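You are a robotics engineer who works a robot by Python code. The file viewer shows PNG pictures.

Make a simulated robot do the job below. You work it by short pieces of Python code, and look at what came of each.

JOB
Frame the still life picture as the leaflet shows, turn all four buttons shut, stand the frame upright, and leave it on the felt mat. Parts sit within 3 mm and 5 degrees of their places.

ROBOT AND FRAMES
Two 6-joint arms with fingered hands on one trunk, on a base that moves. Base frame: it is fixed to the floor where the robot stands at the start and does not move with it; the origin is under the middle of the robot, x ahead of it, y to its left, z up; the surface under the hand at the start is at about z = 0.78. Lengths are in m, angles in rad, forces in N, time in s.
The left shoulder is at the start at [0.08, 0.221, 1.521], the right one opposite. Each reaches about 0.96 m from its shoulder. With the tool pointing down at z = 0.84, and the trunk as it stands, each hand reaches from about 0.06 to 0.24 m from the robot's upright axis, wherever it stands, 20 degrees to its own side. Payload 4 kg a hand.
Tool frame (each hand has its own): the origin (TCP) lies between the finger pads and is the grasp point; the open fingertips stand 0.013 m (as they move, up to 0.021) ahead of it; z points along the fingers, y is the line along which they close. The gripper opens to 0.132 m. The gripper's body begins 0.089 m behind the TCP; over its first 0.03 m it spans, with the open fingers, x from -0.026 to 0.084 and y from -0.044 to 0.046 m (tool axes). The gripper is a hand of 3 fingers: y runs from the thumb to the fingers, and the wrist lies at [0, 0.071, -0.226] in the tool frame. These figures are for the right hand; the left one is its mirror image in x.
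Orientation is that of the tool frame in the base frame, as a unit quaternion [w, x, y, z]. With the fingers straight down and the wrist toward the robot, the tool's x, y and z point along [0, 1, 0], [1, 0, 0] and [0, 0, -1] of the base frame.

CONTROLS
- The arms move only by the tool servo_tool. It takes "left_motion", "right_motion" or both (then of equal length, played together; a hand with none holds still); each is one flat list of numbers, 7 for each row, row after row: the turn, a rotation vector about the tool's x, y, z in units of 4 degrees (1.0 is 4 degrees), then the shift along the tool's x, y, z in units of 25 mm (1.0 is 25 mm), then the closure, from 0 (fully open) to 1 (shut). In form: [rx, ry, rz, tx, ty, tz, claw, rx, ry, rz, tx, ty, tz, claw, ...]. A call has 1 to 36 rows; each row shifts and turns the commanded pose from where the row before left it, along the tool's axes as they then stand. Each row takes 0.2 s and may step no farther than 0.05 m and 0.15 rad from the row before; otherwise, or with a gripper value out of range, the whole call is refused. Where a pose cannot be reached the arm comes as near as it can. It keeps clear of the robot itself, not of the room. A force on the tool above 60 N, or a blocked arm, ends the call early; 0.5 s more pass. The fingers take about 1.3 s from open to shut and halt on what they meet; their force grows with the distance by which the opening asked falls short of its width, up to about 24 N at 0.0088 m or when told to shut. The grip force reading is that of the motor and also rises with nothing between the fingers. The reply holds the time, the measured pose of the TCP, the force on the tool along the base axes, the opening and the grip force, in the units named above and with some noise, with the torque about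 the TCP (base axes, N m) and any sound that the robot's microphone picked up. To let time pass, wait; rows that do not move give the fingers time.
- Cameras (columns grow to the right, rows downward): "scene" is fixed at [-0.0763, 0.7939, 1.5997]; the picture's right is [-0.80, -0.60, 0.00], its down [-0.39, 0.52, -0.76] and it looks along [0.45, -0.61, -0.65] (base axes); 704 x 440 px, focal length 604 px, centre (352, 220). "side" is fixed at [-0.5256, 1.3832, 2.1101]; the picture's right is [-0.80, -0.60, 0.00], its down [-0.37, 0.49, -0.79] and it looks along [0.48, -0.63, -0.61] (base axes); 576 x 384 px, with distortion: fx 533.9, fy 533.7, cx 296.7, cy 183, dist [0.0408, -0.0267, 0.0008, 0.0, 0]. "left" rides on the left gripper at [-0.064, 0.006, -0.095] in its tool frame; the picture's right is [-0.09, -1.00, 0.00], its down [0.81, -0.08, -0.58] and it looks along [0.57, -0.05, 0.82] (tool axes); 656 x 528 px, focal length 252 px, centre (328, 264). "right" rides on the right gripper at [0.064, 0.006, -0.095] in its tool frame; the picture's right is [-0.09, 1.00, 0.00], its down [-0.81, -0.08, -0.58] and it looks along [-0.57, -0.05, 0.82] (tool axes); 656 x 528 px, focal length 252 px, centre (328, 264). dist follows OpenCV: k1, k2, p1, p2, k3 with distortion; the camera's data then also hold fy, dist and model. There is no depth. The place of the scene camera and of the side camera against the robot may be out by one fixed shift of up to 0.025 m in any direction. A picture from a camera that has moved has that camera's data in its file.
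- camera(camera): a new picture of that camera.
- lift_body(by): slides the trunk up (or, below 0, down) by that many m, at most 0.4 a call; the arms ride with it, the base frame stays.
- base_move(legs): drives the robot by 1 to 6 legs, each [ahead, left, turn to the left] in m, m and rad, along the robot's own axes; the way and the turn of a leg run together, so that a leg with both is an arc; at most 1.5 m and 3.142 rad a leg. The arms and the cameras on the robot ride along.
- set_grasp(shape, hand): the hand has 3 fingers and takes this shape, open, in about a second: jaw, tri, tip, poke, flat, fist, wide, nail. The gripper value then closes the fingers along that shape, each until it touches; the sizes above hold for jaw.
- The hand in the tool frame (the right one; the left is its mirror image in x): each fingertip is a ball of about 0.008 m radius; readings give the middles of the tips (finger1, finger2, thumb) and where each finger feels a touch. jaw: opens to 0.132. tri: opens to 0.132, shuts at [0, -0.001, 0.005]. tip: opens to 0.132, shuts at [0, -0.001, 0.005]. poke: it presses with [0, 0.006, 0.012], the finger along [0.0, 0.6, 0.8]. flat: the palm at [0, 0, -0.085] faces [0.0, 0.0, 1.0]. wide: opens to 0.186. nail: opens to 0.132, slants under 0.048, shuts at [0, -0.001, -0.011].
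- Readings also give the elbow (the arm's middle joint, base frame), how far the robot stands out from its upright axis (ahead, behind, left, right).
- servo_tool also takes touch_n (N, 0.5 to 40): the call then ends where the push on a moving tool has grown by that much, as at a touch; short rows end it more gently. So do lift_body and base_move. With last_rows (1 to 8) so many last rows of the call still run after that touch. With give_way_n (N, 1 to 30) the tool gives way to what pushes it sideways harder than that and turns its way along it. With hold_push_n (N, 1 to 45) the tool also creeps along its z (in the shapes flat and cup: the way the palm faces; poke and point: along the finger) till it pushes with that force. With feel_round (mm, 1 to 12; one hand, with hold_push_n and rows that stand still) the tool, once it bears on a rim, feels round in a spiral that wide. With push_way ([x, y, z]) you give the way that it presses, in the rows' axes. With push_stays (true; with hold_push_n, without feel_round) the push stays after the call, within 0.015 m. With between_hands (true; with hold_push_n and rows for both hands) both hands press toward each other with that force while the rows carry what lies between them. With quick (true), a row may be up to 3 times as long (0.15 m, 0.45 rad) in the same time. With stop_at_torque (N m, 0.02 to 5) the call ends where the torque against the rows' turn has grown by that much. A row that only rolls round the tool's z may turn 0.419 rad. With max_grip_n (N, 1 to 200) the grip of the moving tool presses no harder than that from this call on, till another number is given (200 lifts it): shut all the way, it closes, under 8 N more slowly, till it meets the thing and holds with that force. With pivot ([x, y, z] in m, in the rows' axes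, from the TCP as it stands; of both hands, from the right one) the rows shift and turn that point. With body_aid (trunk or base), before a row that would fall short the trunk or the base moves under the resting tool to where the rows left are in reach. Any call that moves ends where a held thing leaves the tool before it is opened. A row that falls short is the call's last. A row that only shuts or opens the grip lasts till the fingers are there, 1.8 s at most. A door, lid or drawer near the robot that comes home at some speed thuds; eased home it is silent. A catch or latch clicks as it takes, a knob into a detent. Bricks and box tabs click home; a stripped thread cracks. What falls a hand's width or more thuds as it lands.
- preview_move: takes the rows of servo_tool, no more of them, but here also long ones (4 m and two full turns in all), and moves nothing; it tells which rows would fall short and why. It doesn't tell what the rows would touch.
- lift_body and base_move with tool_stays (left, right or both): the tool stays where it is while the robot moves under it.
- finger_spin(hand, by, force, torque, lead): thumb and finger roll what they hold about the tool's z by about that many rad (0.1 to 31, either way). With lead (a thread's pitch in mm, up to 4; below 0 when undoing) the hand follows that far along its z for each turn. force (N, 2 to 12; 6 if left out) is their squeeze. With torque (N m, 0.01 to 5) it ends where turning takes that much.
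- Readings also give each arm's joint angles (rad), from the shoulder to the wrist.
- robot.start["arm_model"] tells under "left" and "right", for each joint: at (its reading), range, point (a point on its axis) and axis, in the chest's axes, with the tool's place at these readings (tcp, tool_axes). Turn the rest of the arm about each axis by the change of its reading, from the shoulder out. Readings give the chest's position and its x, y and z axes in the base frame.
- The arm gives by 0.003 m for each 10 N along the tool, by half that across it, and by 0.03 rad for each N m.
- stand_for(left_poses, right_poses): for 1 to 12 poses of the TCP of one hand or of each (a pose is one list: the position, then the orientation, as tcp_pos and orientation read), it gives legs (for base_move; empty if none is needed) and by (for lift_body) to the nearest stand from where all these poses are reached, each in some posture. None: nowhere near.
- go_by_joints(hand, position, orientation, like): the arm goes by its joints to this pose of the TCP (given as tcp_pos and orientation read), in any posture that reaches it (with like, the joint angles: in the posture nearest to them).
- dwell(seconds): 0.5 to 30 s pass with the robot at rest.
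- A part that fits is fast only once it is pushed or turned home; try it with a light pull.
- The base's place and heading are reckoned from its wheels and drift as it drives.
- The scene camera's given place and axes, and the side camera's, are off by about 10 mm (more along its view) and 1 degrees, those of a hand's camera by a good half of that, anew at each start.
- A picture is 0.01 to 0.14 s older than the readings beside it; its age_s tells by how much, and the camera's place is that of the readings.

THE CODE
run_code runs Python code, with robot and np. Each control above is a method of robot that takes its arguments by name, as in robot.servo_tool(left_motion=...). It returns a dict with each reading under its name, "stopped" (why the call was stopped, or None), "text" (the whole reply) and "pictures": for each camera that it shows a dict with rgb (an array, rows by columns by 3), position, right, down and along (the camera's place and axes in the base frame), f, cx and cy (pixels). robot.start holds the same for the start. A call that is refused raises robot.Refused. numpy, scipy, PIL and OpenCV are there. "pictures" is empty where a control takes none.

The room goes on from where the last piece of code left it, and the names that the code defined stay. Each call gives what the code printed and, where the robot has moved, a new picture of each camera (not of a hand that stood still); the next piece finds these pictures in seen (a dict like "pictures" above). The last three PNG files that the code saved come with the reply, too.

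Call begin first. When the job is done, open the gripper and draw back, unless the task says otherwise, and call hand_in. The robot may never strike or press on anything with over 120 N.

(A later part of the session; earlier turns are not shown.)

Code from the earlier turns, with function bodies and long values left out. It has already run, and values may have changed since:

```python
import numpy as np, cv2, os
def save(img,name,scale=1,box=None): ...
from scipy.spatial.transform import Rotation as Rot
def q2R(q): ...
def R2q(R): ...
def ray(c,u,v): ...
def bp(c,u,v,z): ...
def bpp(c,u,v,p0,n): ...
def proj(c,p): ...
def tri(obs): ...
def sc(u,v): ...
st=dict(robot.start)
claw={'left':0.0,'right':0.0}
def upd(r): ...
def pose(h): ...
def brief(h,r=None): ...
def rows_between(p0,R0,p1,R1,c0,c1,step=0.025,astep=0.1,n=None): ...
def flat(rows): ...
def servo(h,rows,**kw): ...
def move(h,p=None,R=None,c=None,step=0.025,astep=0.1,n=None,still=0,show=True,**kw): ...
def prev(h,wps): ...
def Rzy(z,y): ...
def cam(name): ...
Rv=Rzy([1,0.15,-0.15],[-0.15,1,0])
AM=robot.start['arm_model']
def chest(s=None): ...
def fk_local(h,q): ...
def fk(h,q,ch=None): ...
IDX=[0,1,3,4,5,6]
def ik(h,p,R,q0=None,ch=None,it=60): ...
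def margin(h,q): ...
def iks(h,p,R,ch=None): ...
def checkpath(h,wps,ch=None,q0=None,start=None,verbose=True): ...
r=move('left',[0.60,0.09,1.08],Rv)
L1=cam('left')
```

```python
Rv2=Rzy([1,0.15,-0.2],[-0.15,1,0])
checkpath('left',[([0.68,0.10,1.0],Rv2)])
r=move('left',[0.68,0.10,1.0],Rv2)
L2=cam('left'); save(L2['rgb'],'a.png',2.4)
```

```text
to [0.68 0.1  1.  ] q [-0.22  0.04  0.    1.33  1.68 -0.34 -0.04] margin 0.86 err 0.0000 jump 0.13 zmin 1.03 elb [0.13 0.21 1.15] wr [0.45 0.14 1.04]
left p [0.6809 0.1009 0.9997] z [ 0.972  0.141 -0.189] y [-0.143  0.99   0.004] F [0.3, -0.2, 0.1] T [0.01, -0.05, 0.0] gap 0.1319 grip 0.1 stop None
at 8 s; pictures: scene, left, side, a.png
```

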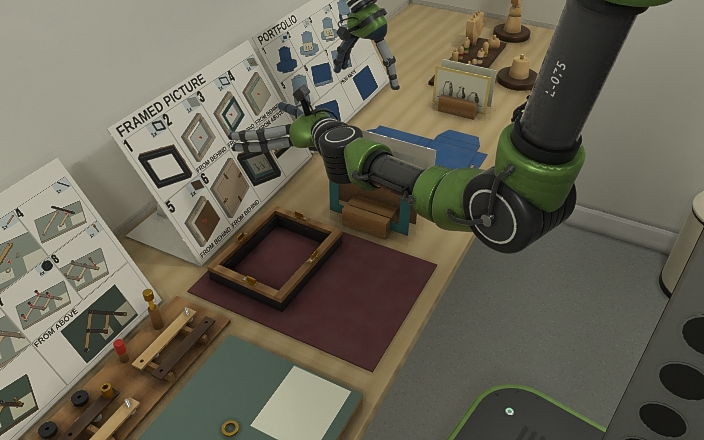

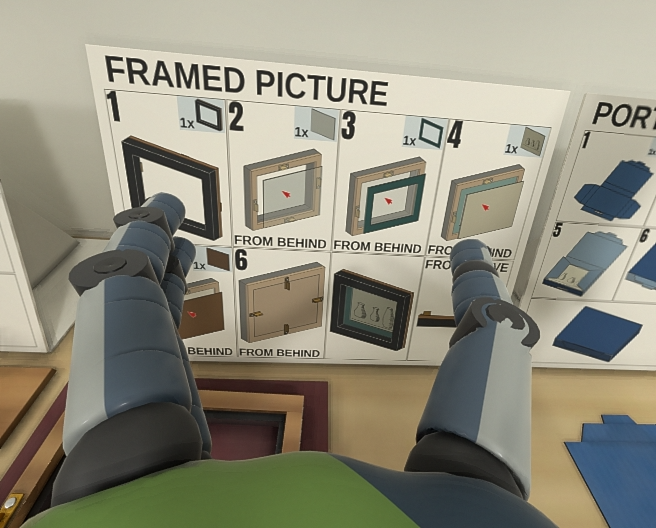

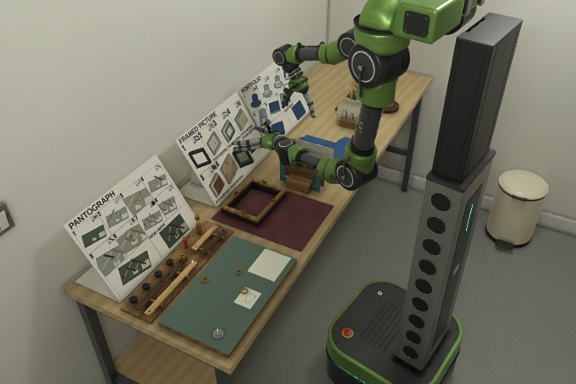

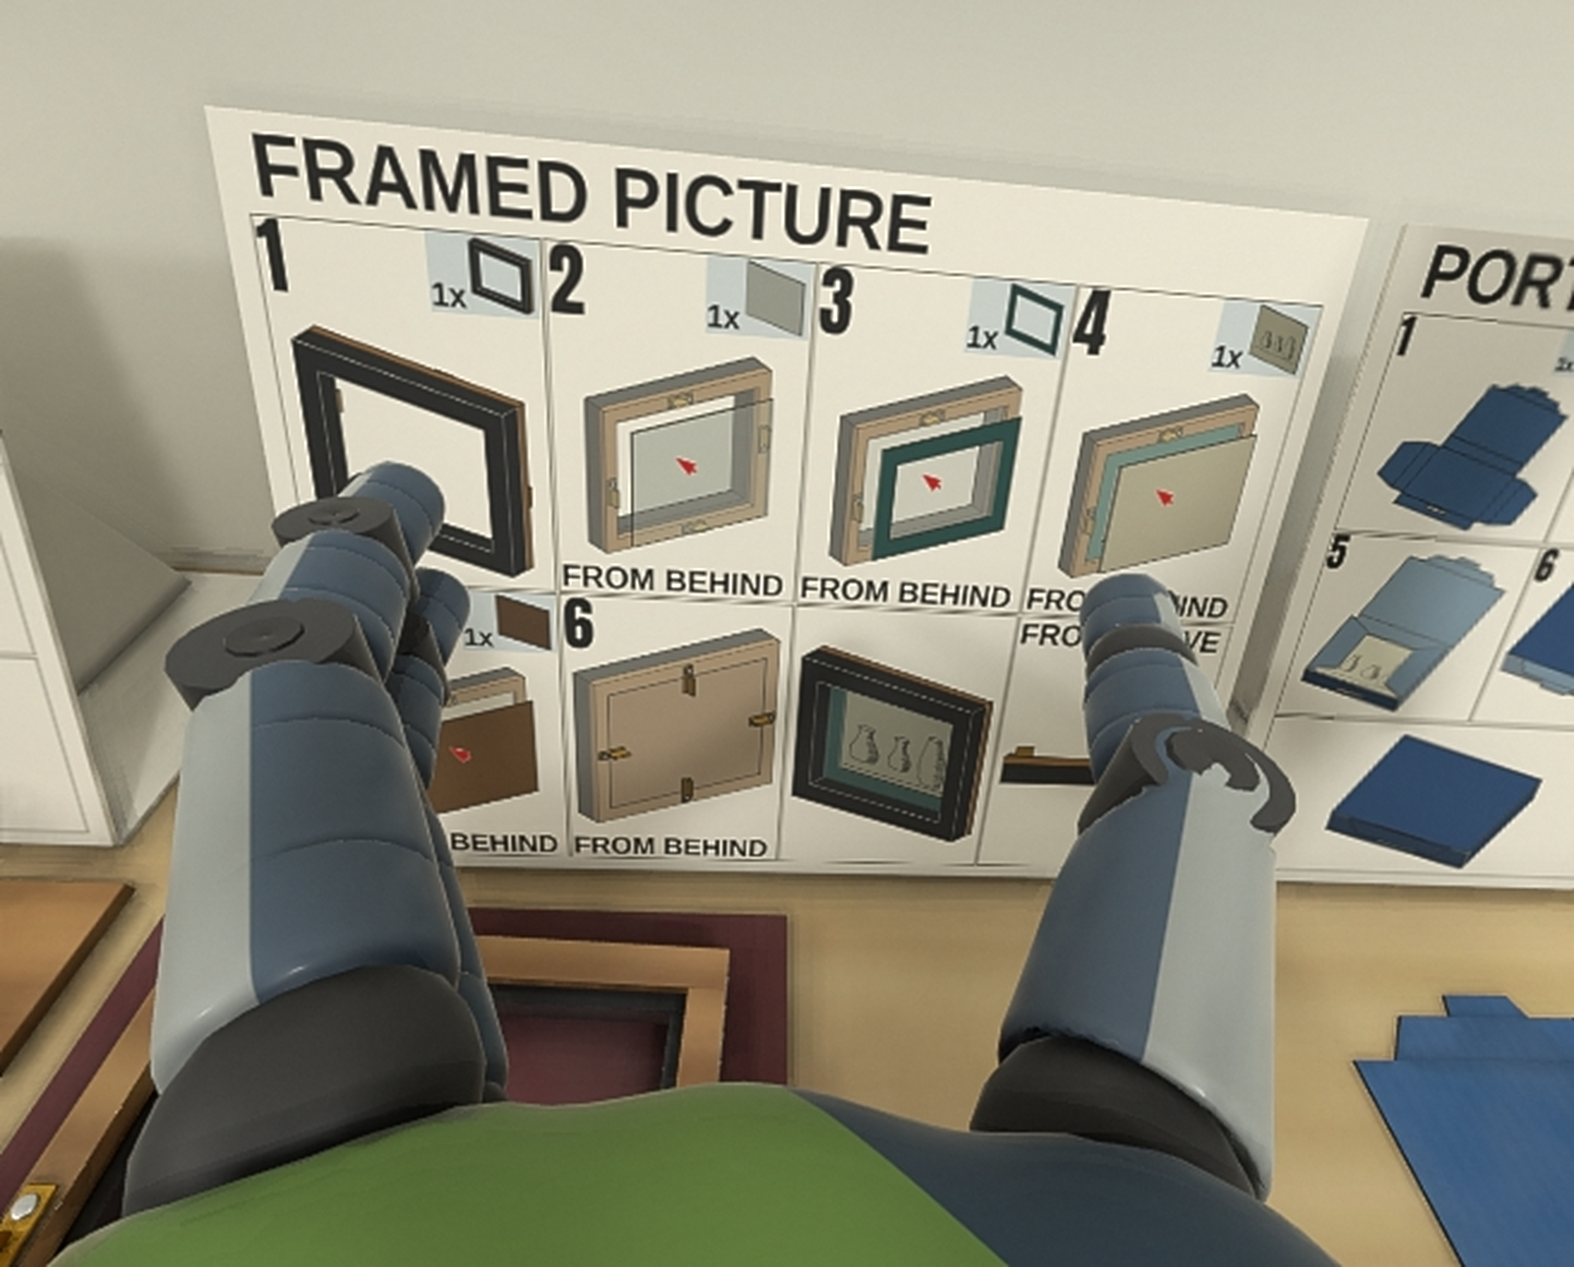

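```python
views={'left':[], 'right':[]}
def snap(h):
    r=robot.camera(camera=h); c=dict(r['pictures'][h])
    if h+'_tcp_pos' in r: upd(r)
    c['tcp']=pose(h); c['hand']=h; c['claw']=claw[h]; views[h].append(c); return c
def RL(pitch,yaw,roll=0):
    # tool z pitched down by pitch, heading yaw; roll 0: tool y to the left (left camera on top); roll 90: tool y up
    R=Rzy([1,0,0],[0,1,0])
    return Rot.from_euler('z',yaw,degrees=True).as_matrix()@Rot.from_euler('y',pitch,degrees=True).as_matrix()@R@Rot.from_euler('z',roll,degrees=True).as_matrix()
print(RL(0,0,90).round(2))
c=snap('left')
print(robot.camera(camera='left').keys())
W=[([0.60,0.2,1.02],RL(30,8)),([0.55,0.21,0.93],RL(62,8))]
checkpath('left',W)
for p,R in W:
    move('left',p,R,still=2); c=snap('left')
save(c['rgb'],'a.png',2.2)
```

```text
[[ 0.  0.  1.]
 [ 1.  0.  0.]
 [-0.  1.  0.]]
dict_keys(['stopped', 'text', 'taken', 'pictures'])
to [0.6  0.2  1.02] q [ 0.07 -0.17  0.    1.82  0.94 -0.83  0.87] margin 0.75 err 0.0001 jump 0.26 zmin 1.05 elb [0.05 0.22 1.15] wr [0.4  0.24 1.13]
to [0.55 0.21 0.93] q [ 0.13 -0.06  0.    1.7   0.74 -1.24  1.3 ] margin 0.75 err 0.0000 jump 0.10 zmin 1.08 elb [0.09 0.22 1.14] wr [0.44 0.27 1.13]
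left p [0.5996 0.1985 1.0214] z [ 0.854  0.123 -0.506] y [-0.141  0.99   0.002] F [-0.7, 0.7, 0.2] T [-0.01, 0.0, 0.01] gap 0.1319 grip 0.1 stop None
left p [0.5505 0.2099 0.9294] z [ 0.465  0.061 -0.883] y [-0.137  0.991 -0.003] F [-1.1, 1.0, -0.7] T [0.01, 0.02, 0.01] gap 0.1319 grip 0.0 stop None
at 12 s; pictures: scene, left, side, a.png
```

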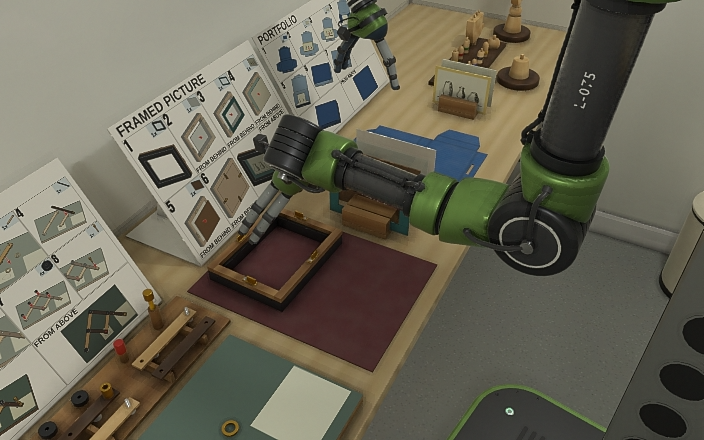

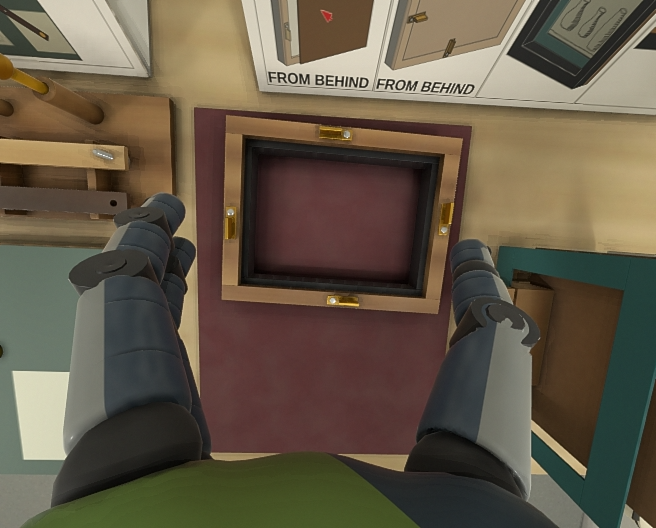

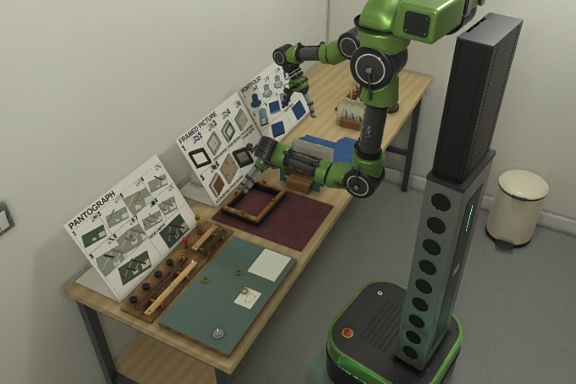

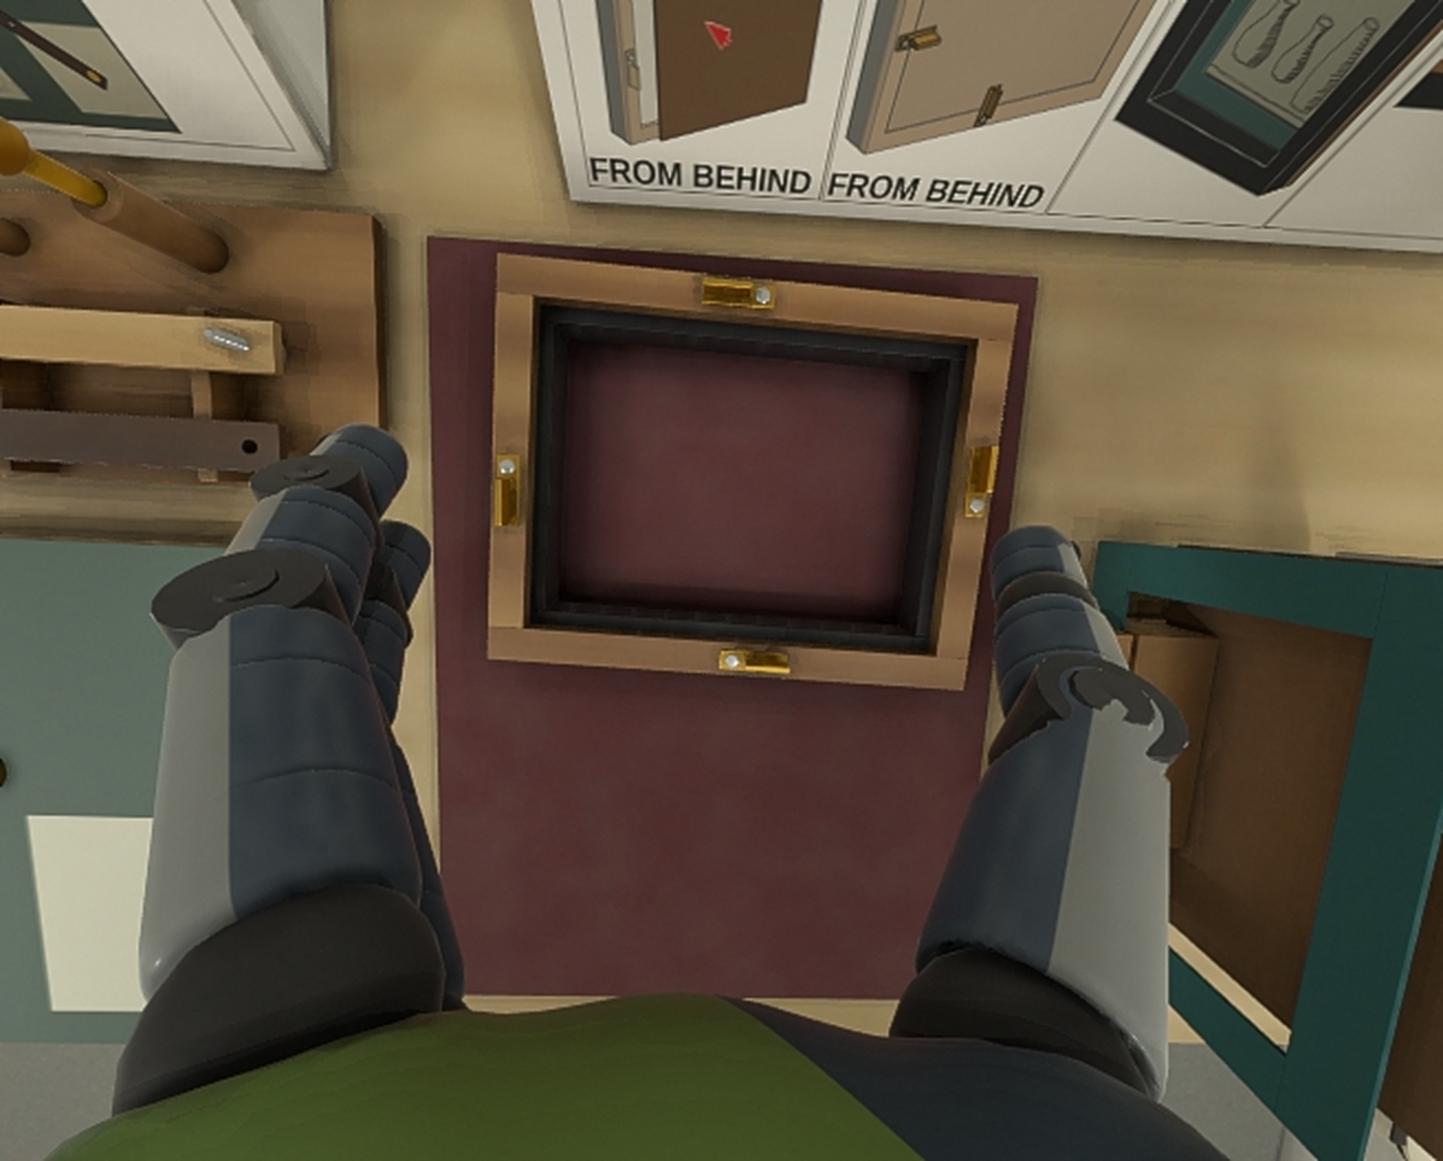

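```python
W=[([0.49,0.21,0.88],RL(58,8)),([0.49,0.26,0.90],RL(55,-30)),([0.50,0.17,0.98],RL(65,40)),([0.50,0.21,0.96],RL(50,8)),([0.50,0.22,0.89],RL(38,0))]
checkpath('left',W)
```

```text
to [0.49 0.21 0.88] q [ 0.15 -0.23  0.    1.69  0.82 -1.08  1.09] margin 0.82 err 0.0000 jump 0.08 zmin 1.03 elb [0.03 0.21 1.15] wr [0.36 0.26 1.07]
to [0.49 0.26 0.9 ] q [ 0.46 -0.01  0.    1.52  0.84 -1.82  0.44] margin 0.18 err 0.0000 jump 0.10 zmin 1.03 elb [0.11 0.24 1.14] wr [0.41 0.39 1.08]
to [0.5  0.17 0.98] q [-0.19 -0.19  0.    1.99  0.18 -1.01  2.26] margin 0.24 err 0.0000 jump 0.16 zmin 1.05 elb [0.05 0.23 1.14] wr [0.38 0.16 1.18]
to [0.5  0.21 0.96] q [ 0.15 -0.3   0.    1.93  0.81 -1.1   1.12] margin 0.58 err 0.0000 jump 0.17 zmin 1.09 elb [0.01 0.21 1.15] wr [0.35 0.26 1.13]
to [0.5  0.22 0.89] q [ 0.28 -0.29  0.    1.61  1.14 -1.04  0.46] margin 0.73 err 0.0000 jump 0.23 zmin 1.00 elb [0.01 0.2  1.15] wr [0.32 0.29 1.03]
at 12 s; pictures: none, as the robot has not moved
```

```python
for p,R in W:
    move('left',p,R,still=2); c=snap('left')
V=views['left']
save(V[-5]['rgb'],'a.png',2.2); save(V[-4]['rgb'],'b.png',2.2); save(V[-1]['rgb'],'c.png',2.2)
```

```text
left p [0.4921 0.2102 0.8817] z [ 0.521  0.076 -0.85 ] y [-0.138  0.99   0.004] F [0.4, 0.4, -0.3] T [0.03, 0.02, 0.01] gap 0.1319 grip 0.1 stop None
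left p [0.4883 0.2609 0.8999] z [ 0.506 -0.289 -0.813] y [0.499 0.867 0.002] F [0.9, 0.2, -0.2] T [0.01, -0.01, -0.02] gap 0.1319 grip 0.1 stop None
left p [0.5006 0.1687 0.9794] z [ 0.323  0.273 -0.906] y [-0.64   0.768  0.003] F [0.9, -0.7, -1.7] T [0.03, 0.0, 0.02] gap 0.1319 grip 0.0 stop None
left p [0.5009 0.2115 0.9589] z [ 0.636  0.089 -0.767] y [-0.138  0.99   0.001] F [-0.7, -0.2, 0.0] T [0.0, 0.01, -0.02] gap 0.1319 grip 0.0 stop None
left p [0.4982 0.2197 0.8904] z [ 0.789  0.003 -0.614] y [-0.005  1.    -0.003] F [0.5, -0.7, -0.4] T [-0.03, 0.01, 0.02] gap 0.1319 grip 0.1 stop None
at 22 s; pictures: scene, left, side, a.png, b.png, c.png
```

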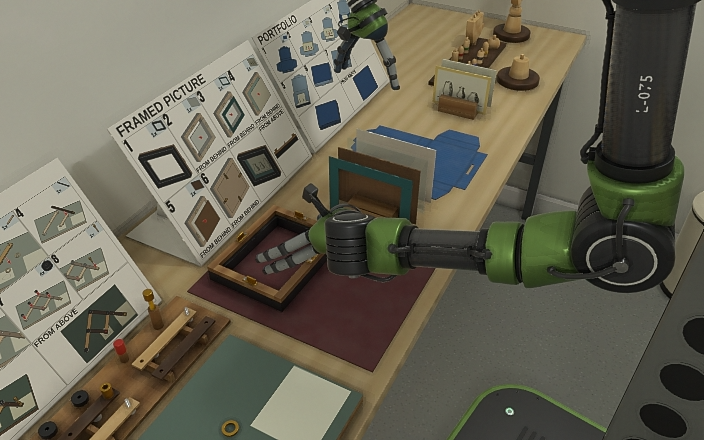

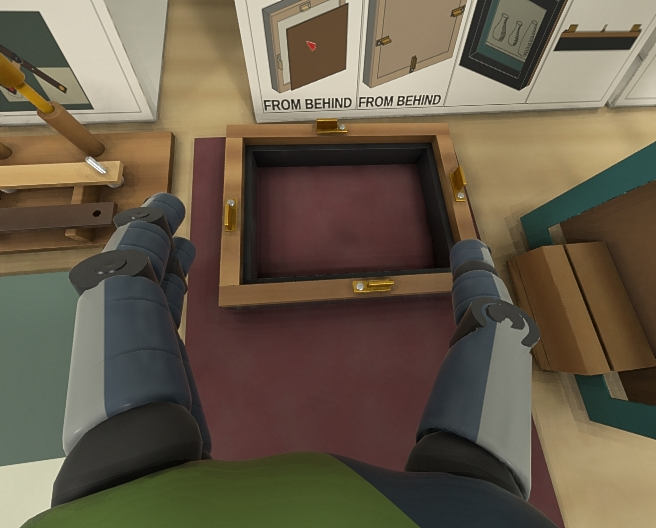

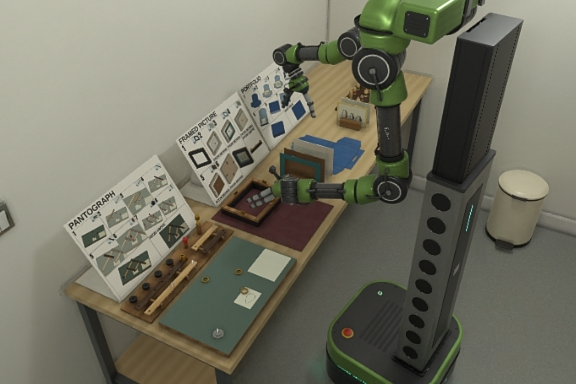

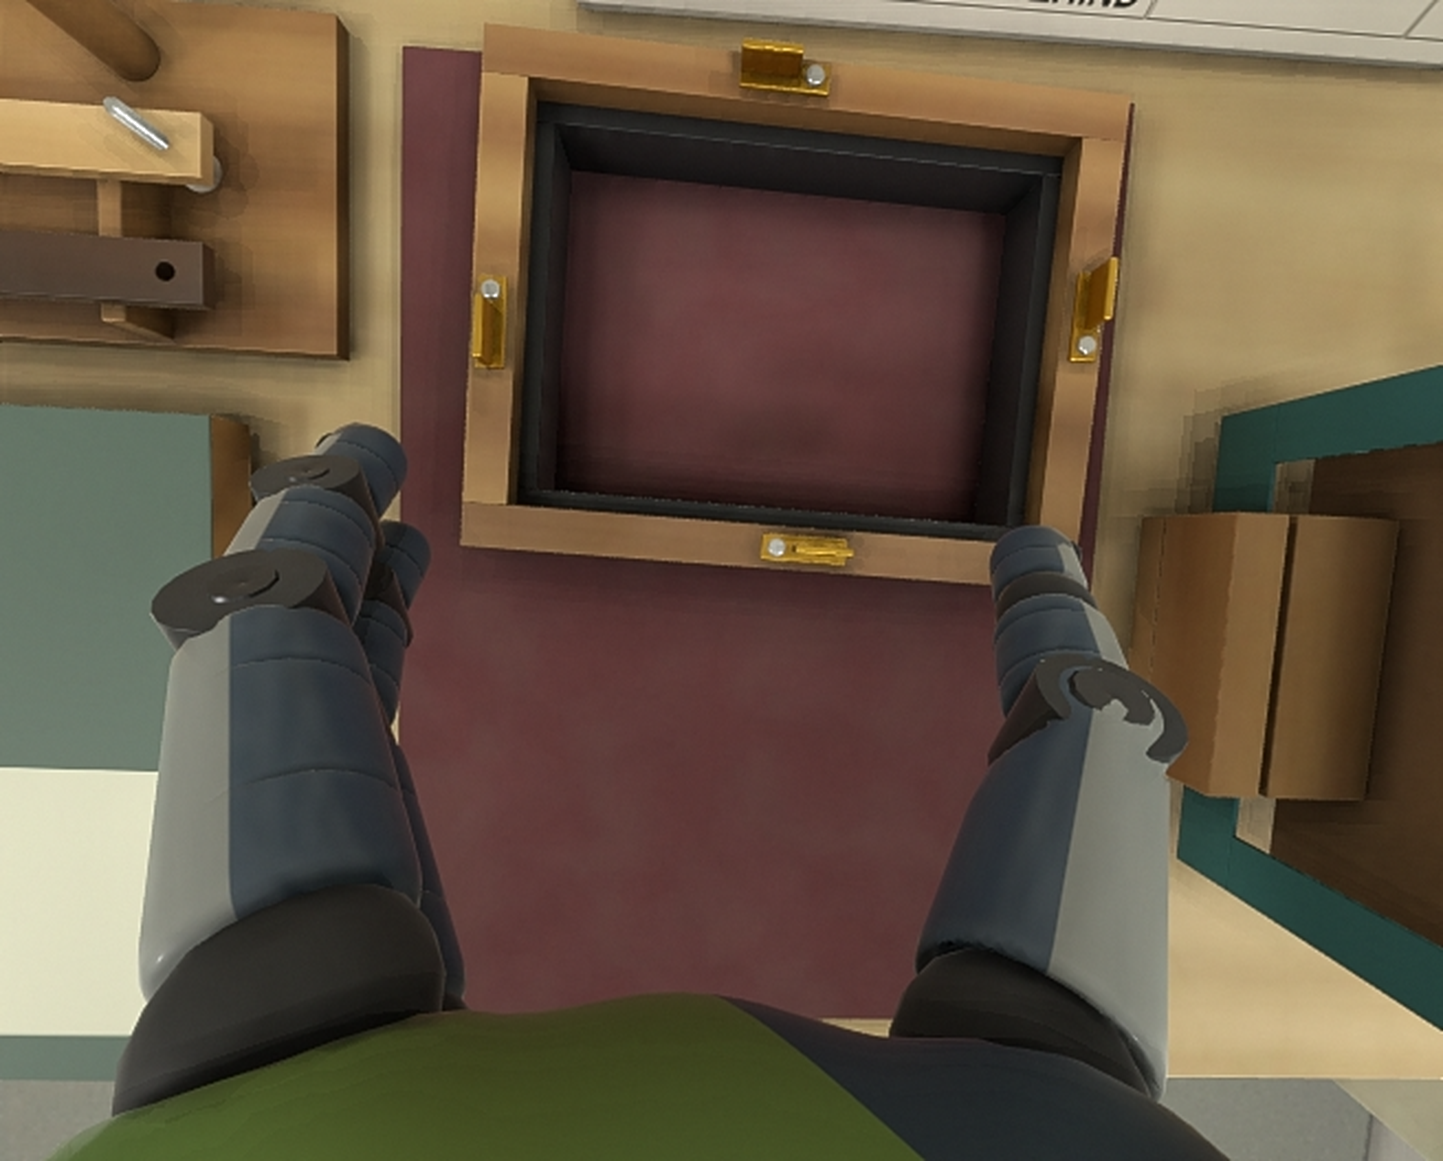

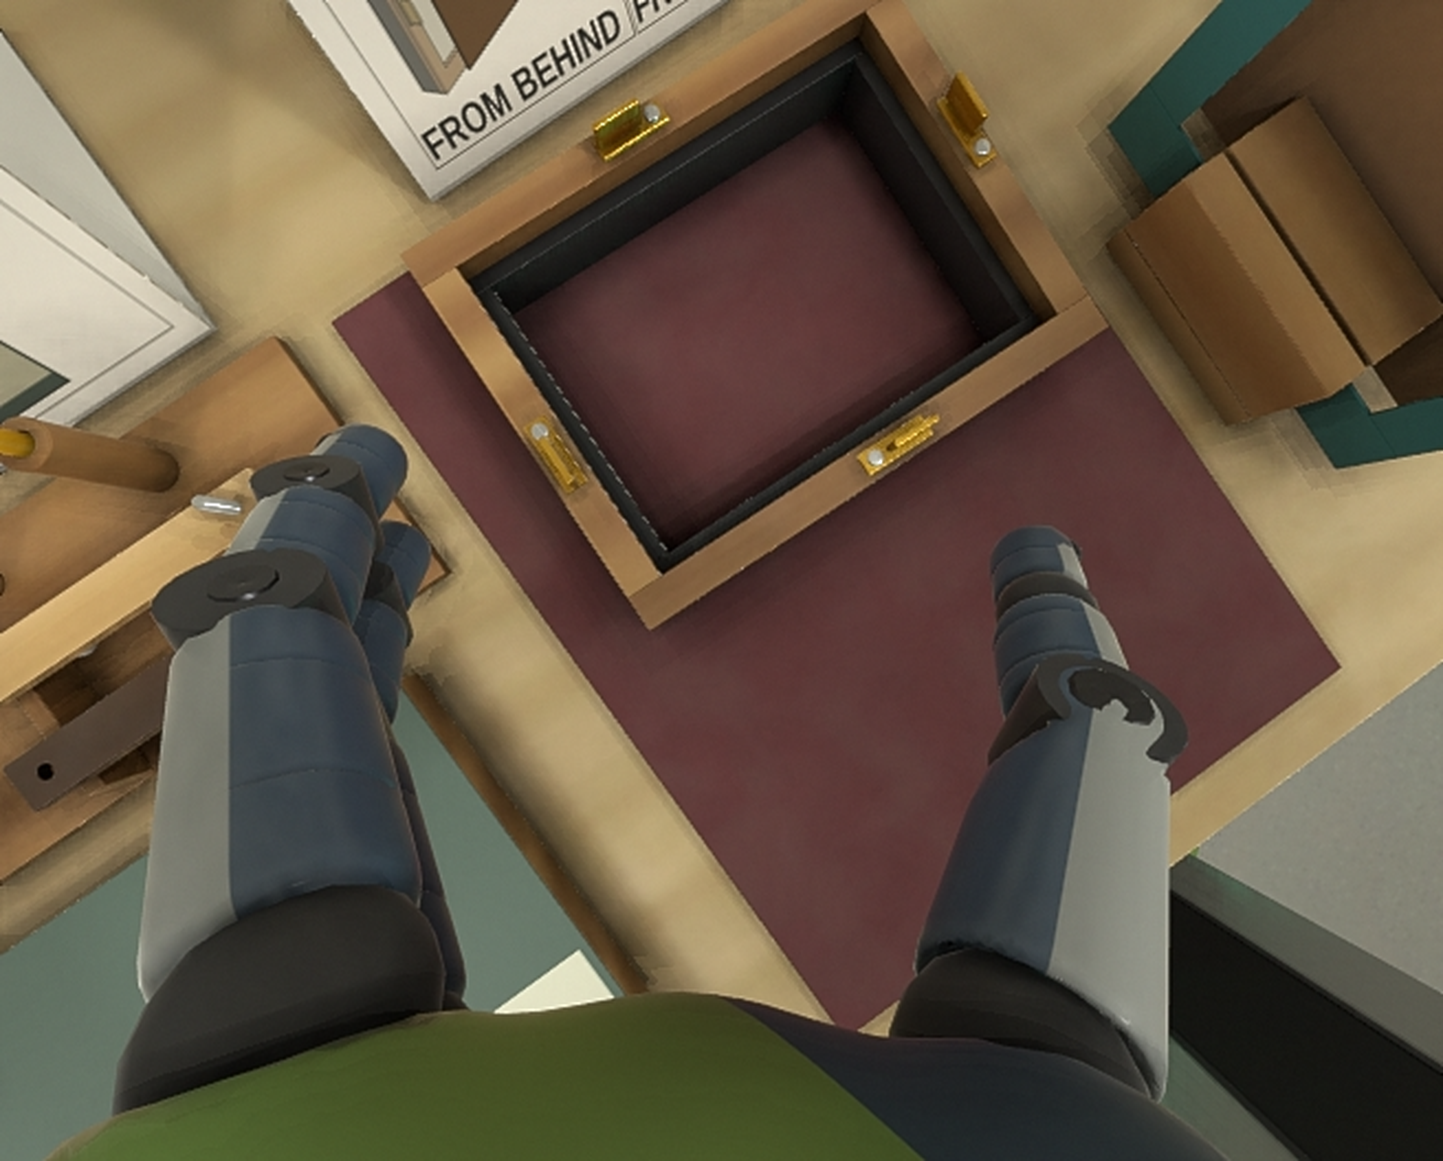

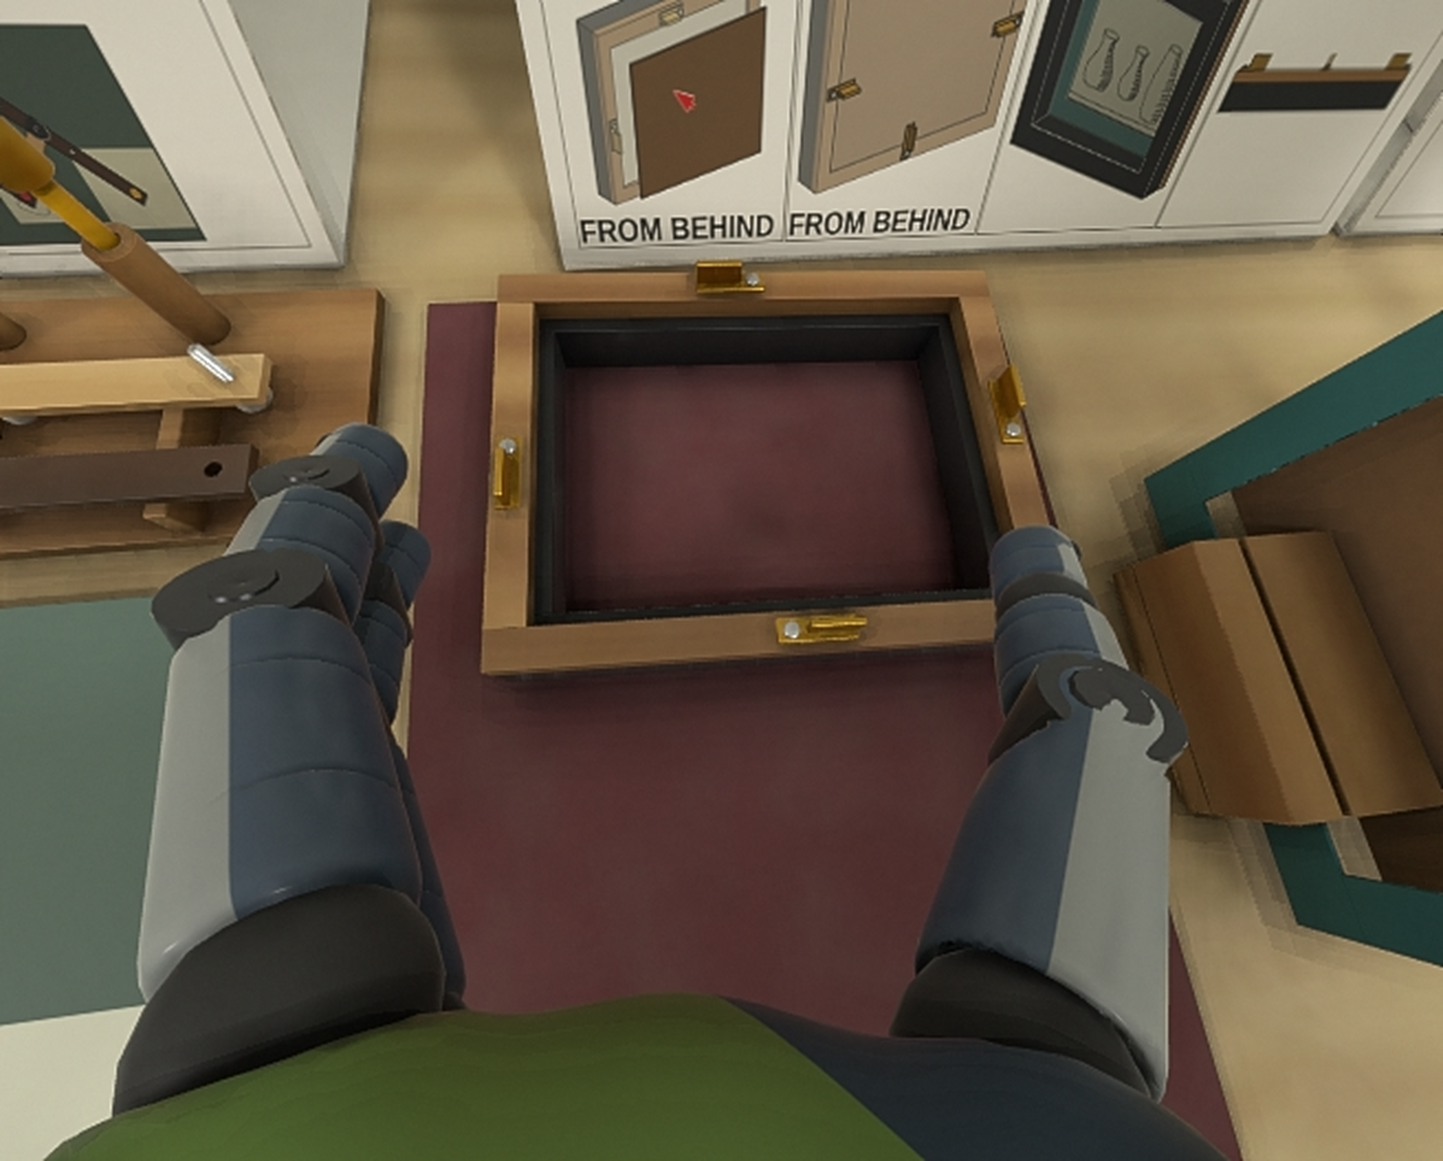

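```python
W=[([0.50,0.2,1.0],RL(50,8)),([0.46,0.06,1.0],RL(55,8)),([0.44,-0.04,0.99],RL(55,8)),([0.40,-0.10,1.0],RL(45,0))]
ok,q=checkpath('left',W)
print(prev('left',W))
```

```text
to [0.5 0.2 1. ] q [ 0.11 -0.3   0.    2.04  0.75 -1.15  1.24] margin 0.53 err 0.0000 jump 0.17 zmin 1.02 elb [0.   0.21 1.15] wr [0.35 0.25 1.17]
to [0.46 0.06 1.  ] q [-0.42 -0.3   0.    2.08  0.39 -0.96  1.82] margin 0.48 err 0.0000 jump 0.09 zmin 1.13 elb [0.01 0.25 1.15] wr [0.32 0.11 1.18]
to [ 0.44 -0.04  0.99] q [-0.75 -0.2   0.    1.96  0.08 -0.87  2.22] margin 0.50 err 0.0000 jump 0.08 zmin 1.13 elb [0.05 0.25 1.15] wr [0.3  0.01 1.17]
to [ 0.4 -0.1  1. ] q [-1.   -0.22  0.    1.94 -0.16 -0.73  2.33] margin 0.61 err 0.0000 jump 0.09 zmin 1.12 elb [0.05 0.26 1.15] wr [ 0.24 -0.03  1.16]
every row is in reach
left fingertips at the last pose, as now bent (base frame): [[0.412, -0.026, 1.005], [0.395, -0.026, 0.988], [0.402, -0.175, 0.997]]
at 22 s; pictures: scene, side
```

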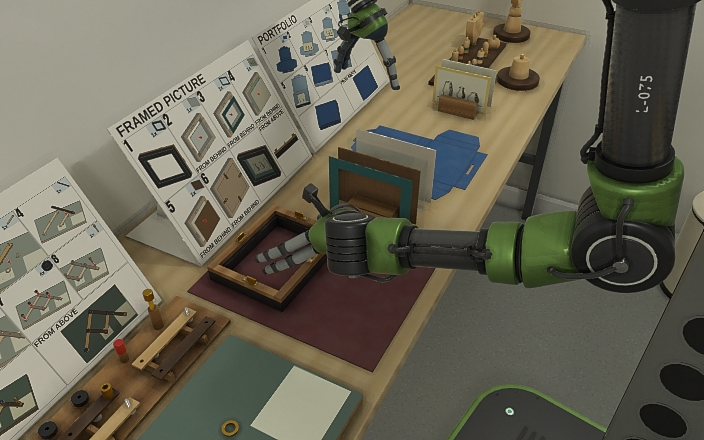

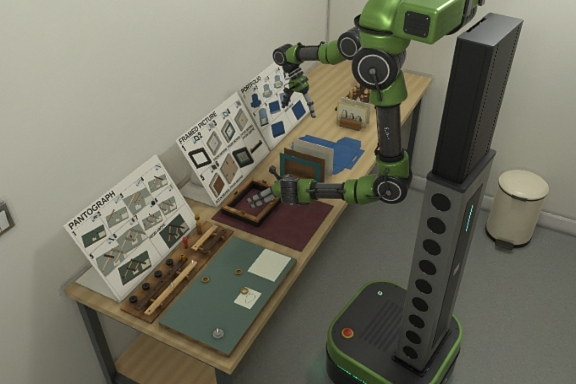

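```python
for p,R in W:
    move('left',p,R,still=2); c=snap('left')
save(V[-3]['rgb'],'a.png',2.2); save(V[-2]['rgb'],'b.png',2.2); save(V[-1]['rgb'],'c.png',2.2); print(len(V))
```

```text
left p [0.4986 0.1998 1.0005] z [ 0.631  0.088 -0.77 ] y [-0.134  0.991  0.002] F [-0.9, -0.5, -0.5] T [0.02, 0.02, 0.04] gap 0.1319 grip 0.0 stop None
left p [0.4641 0.0587 0.9975] z [ 0.571  0.083 -0.817] y [-0.144  0.99   0.   ] F [0.9, -0.4, -0.3] T [0.0, 0.03, -0.04] gap 0.1319 grip 0.1 stop None
left p [ 0.438  -0.0401  0.9912] z [ 0.568  0.077 -0.819] y [-0.136  0.991 -0.001] F [1.0, 0.1, -0.1] T [-0.01, 0.0, -0.02] gap 0.1319 grip 0.0 stop None
left p [ 0.4017 -0.1002  1.0014] z [ 0.706  0.001 -0.708] y [-0.002  1.    -0.001] F [-0.2, -0.3, 0.4] T [0.0, 0.01, 0.0] gap 0.1319 grip 0.1 stop None
12
at 28 s; pictures: scene, left, side, a.png, b.png, c.png
```

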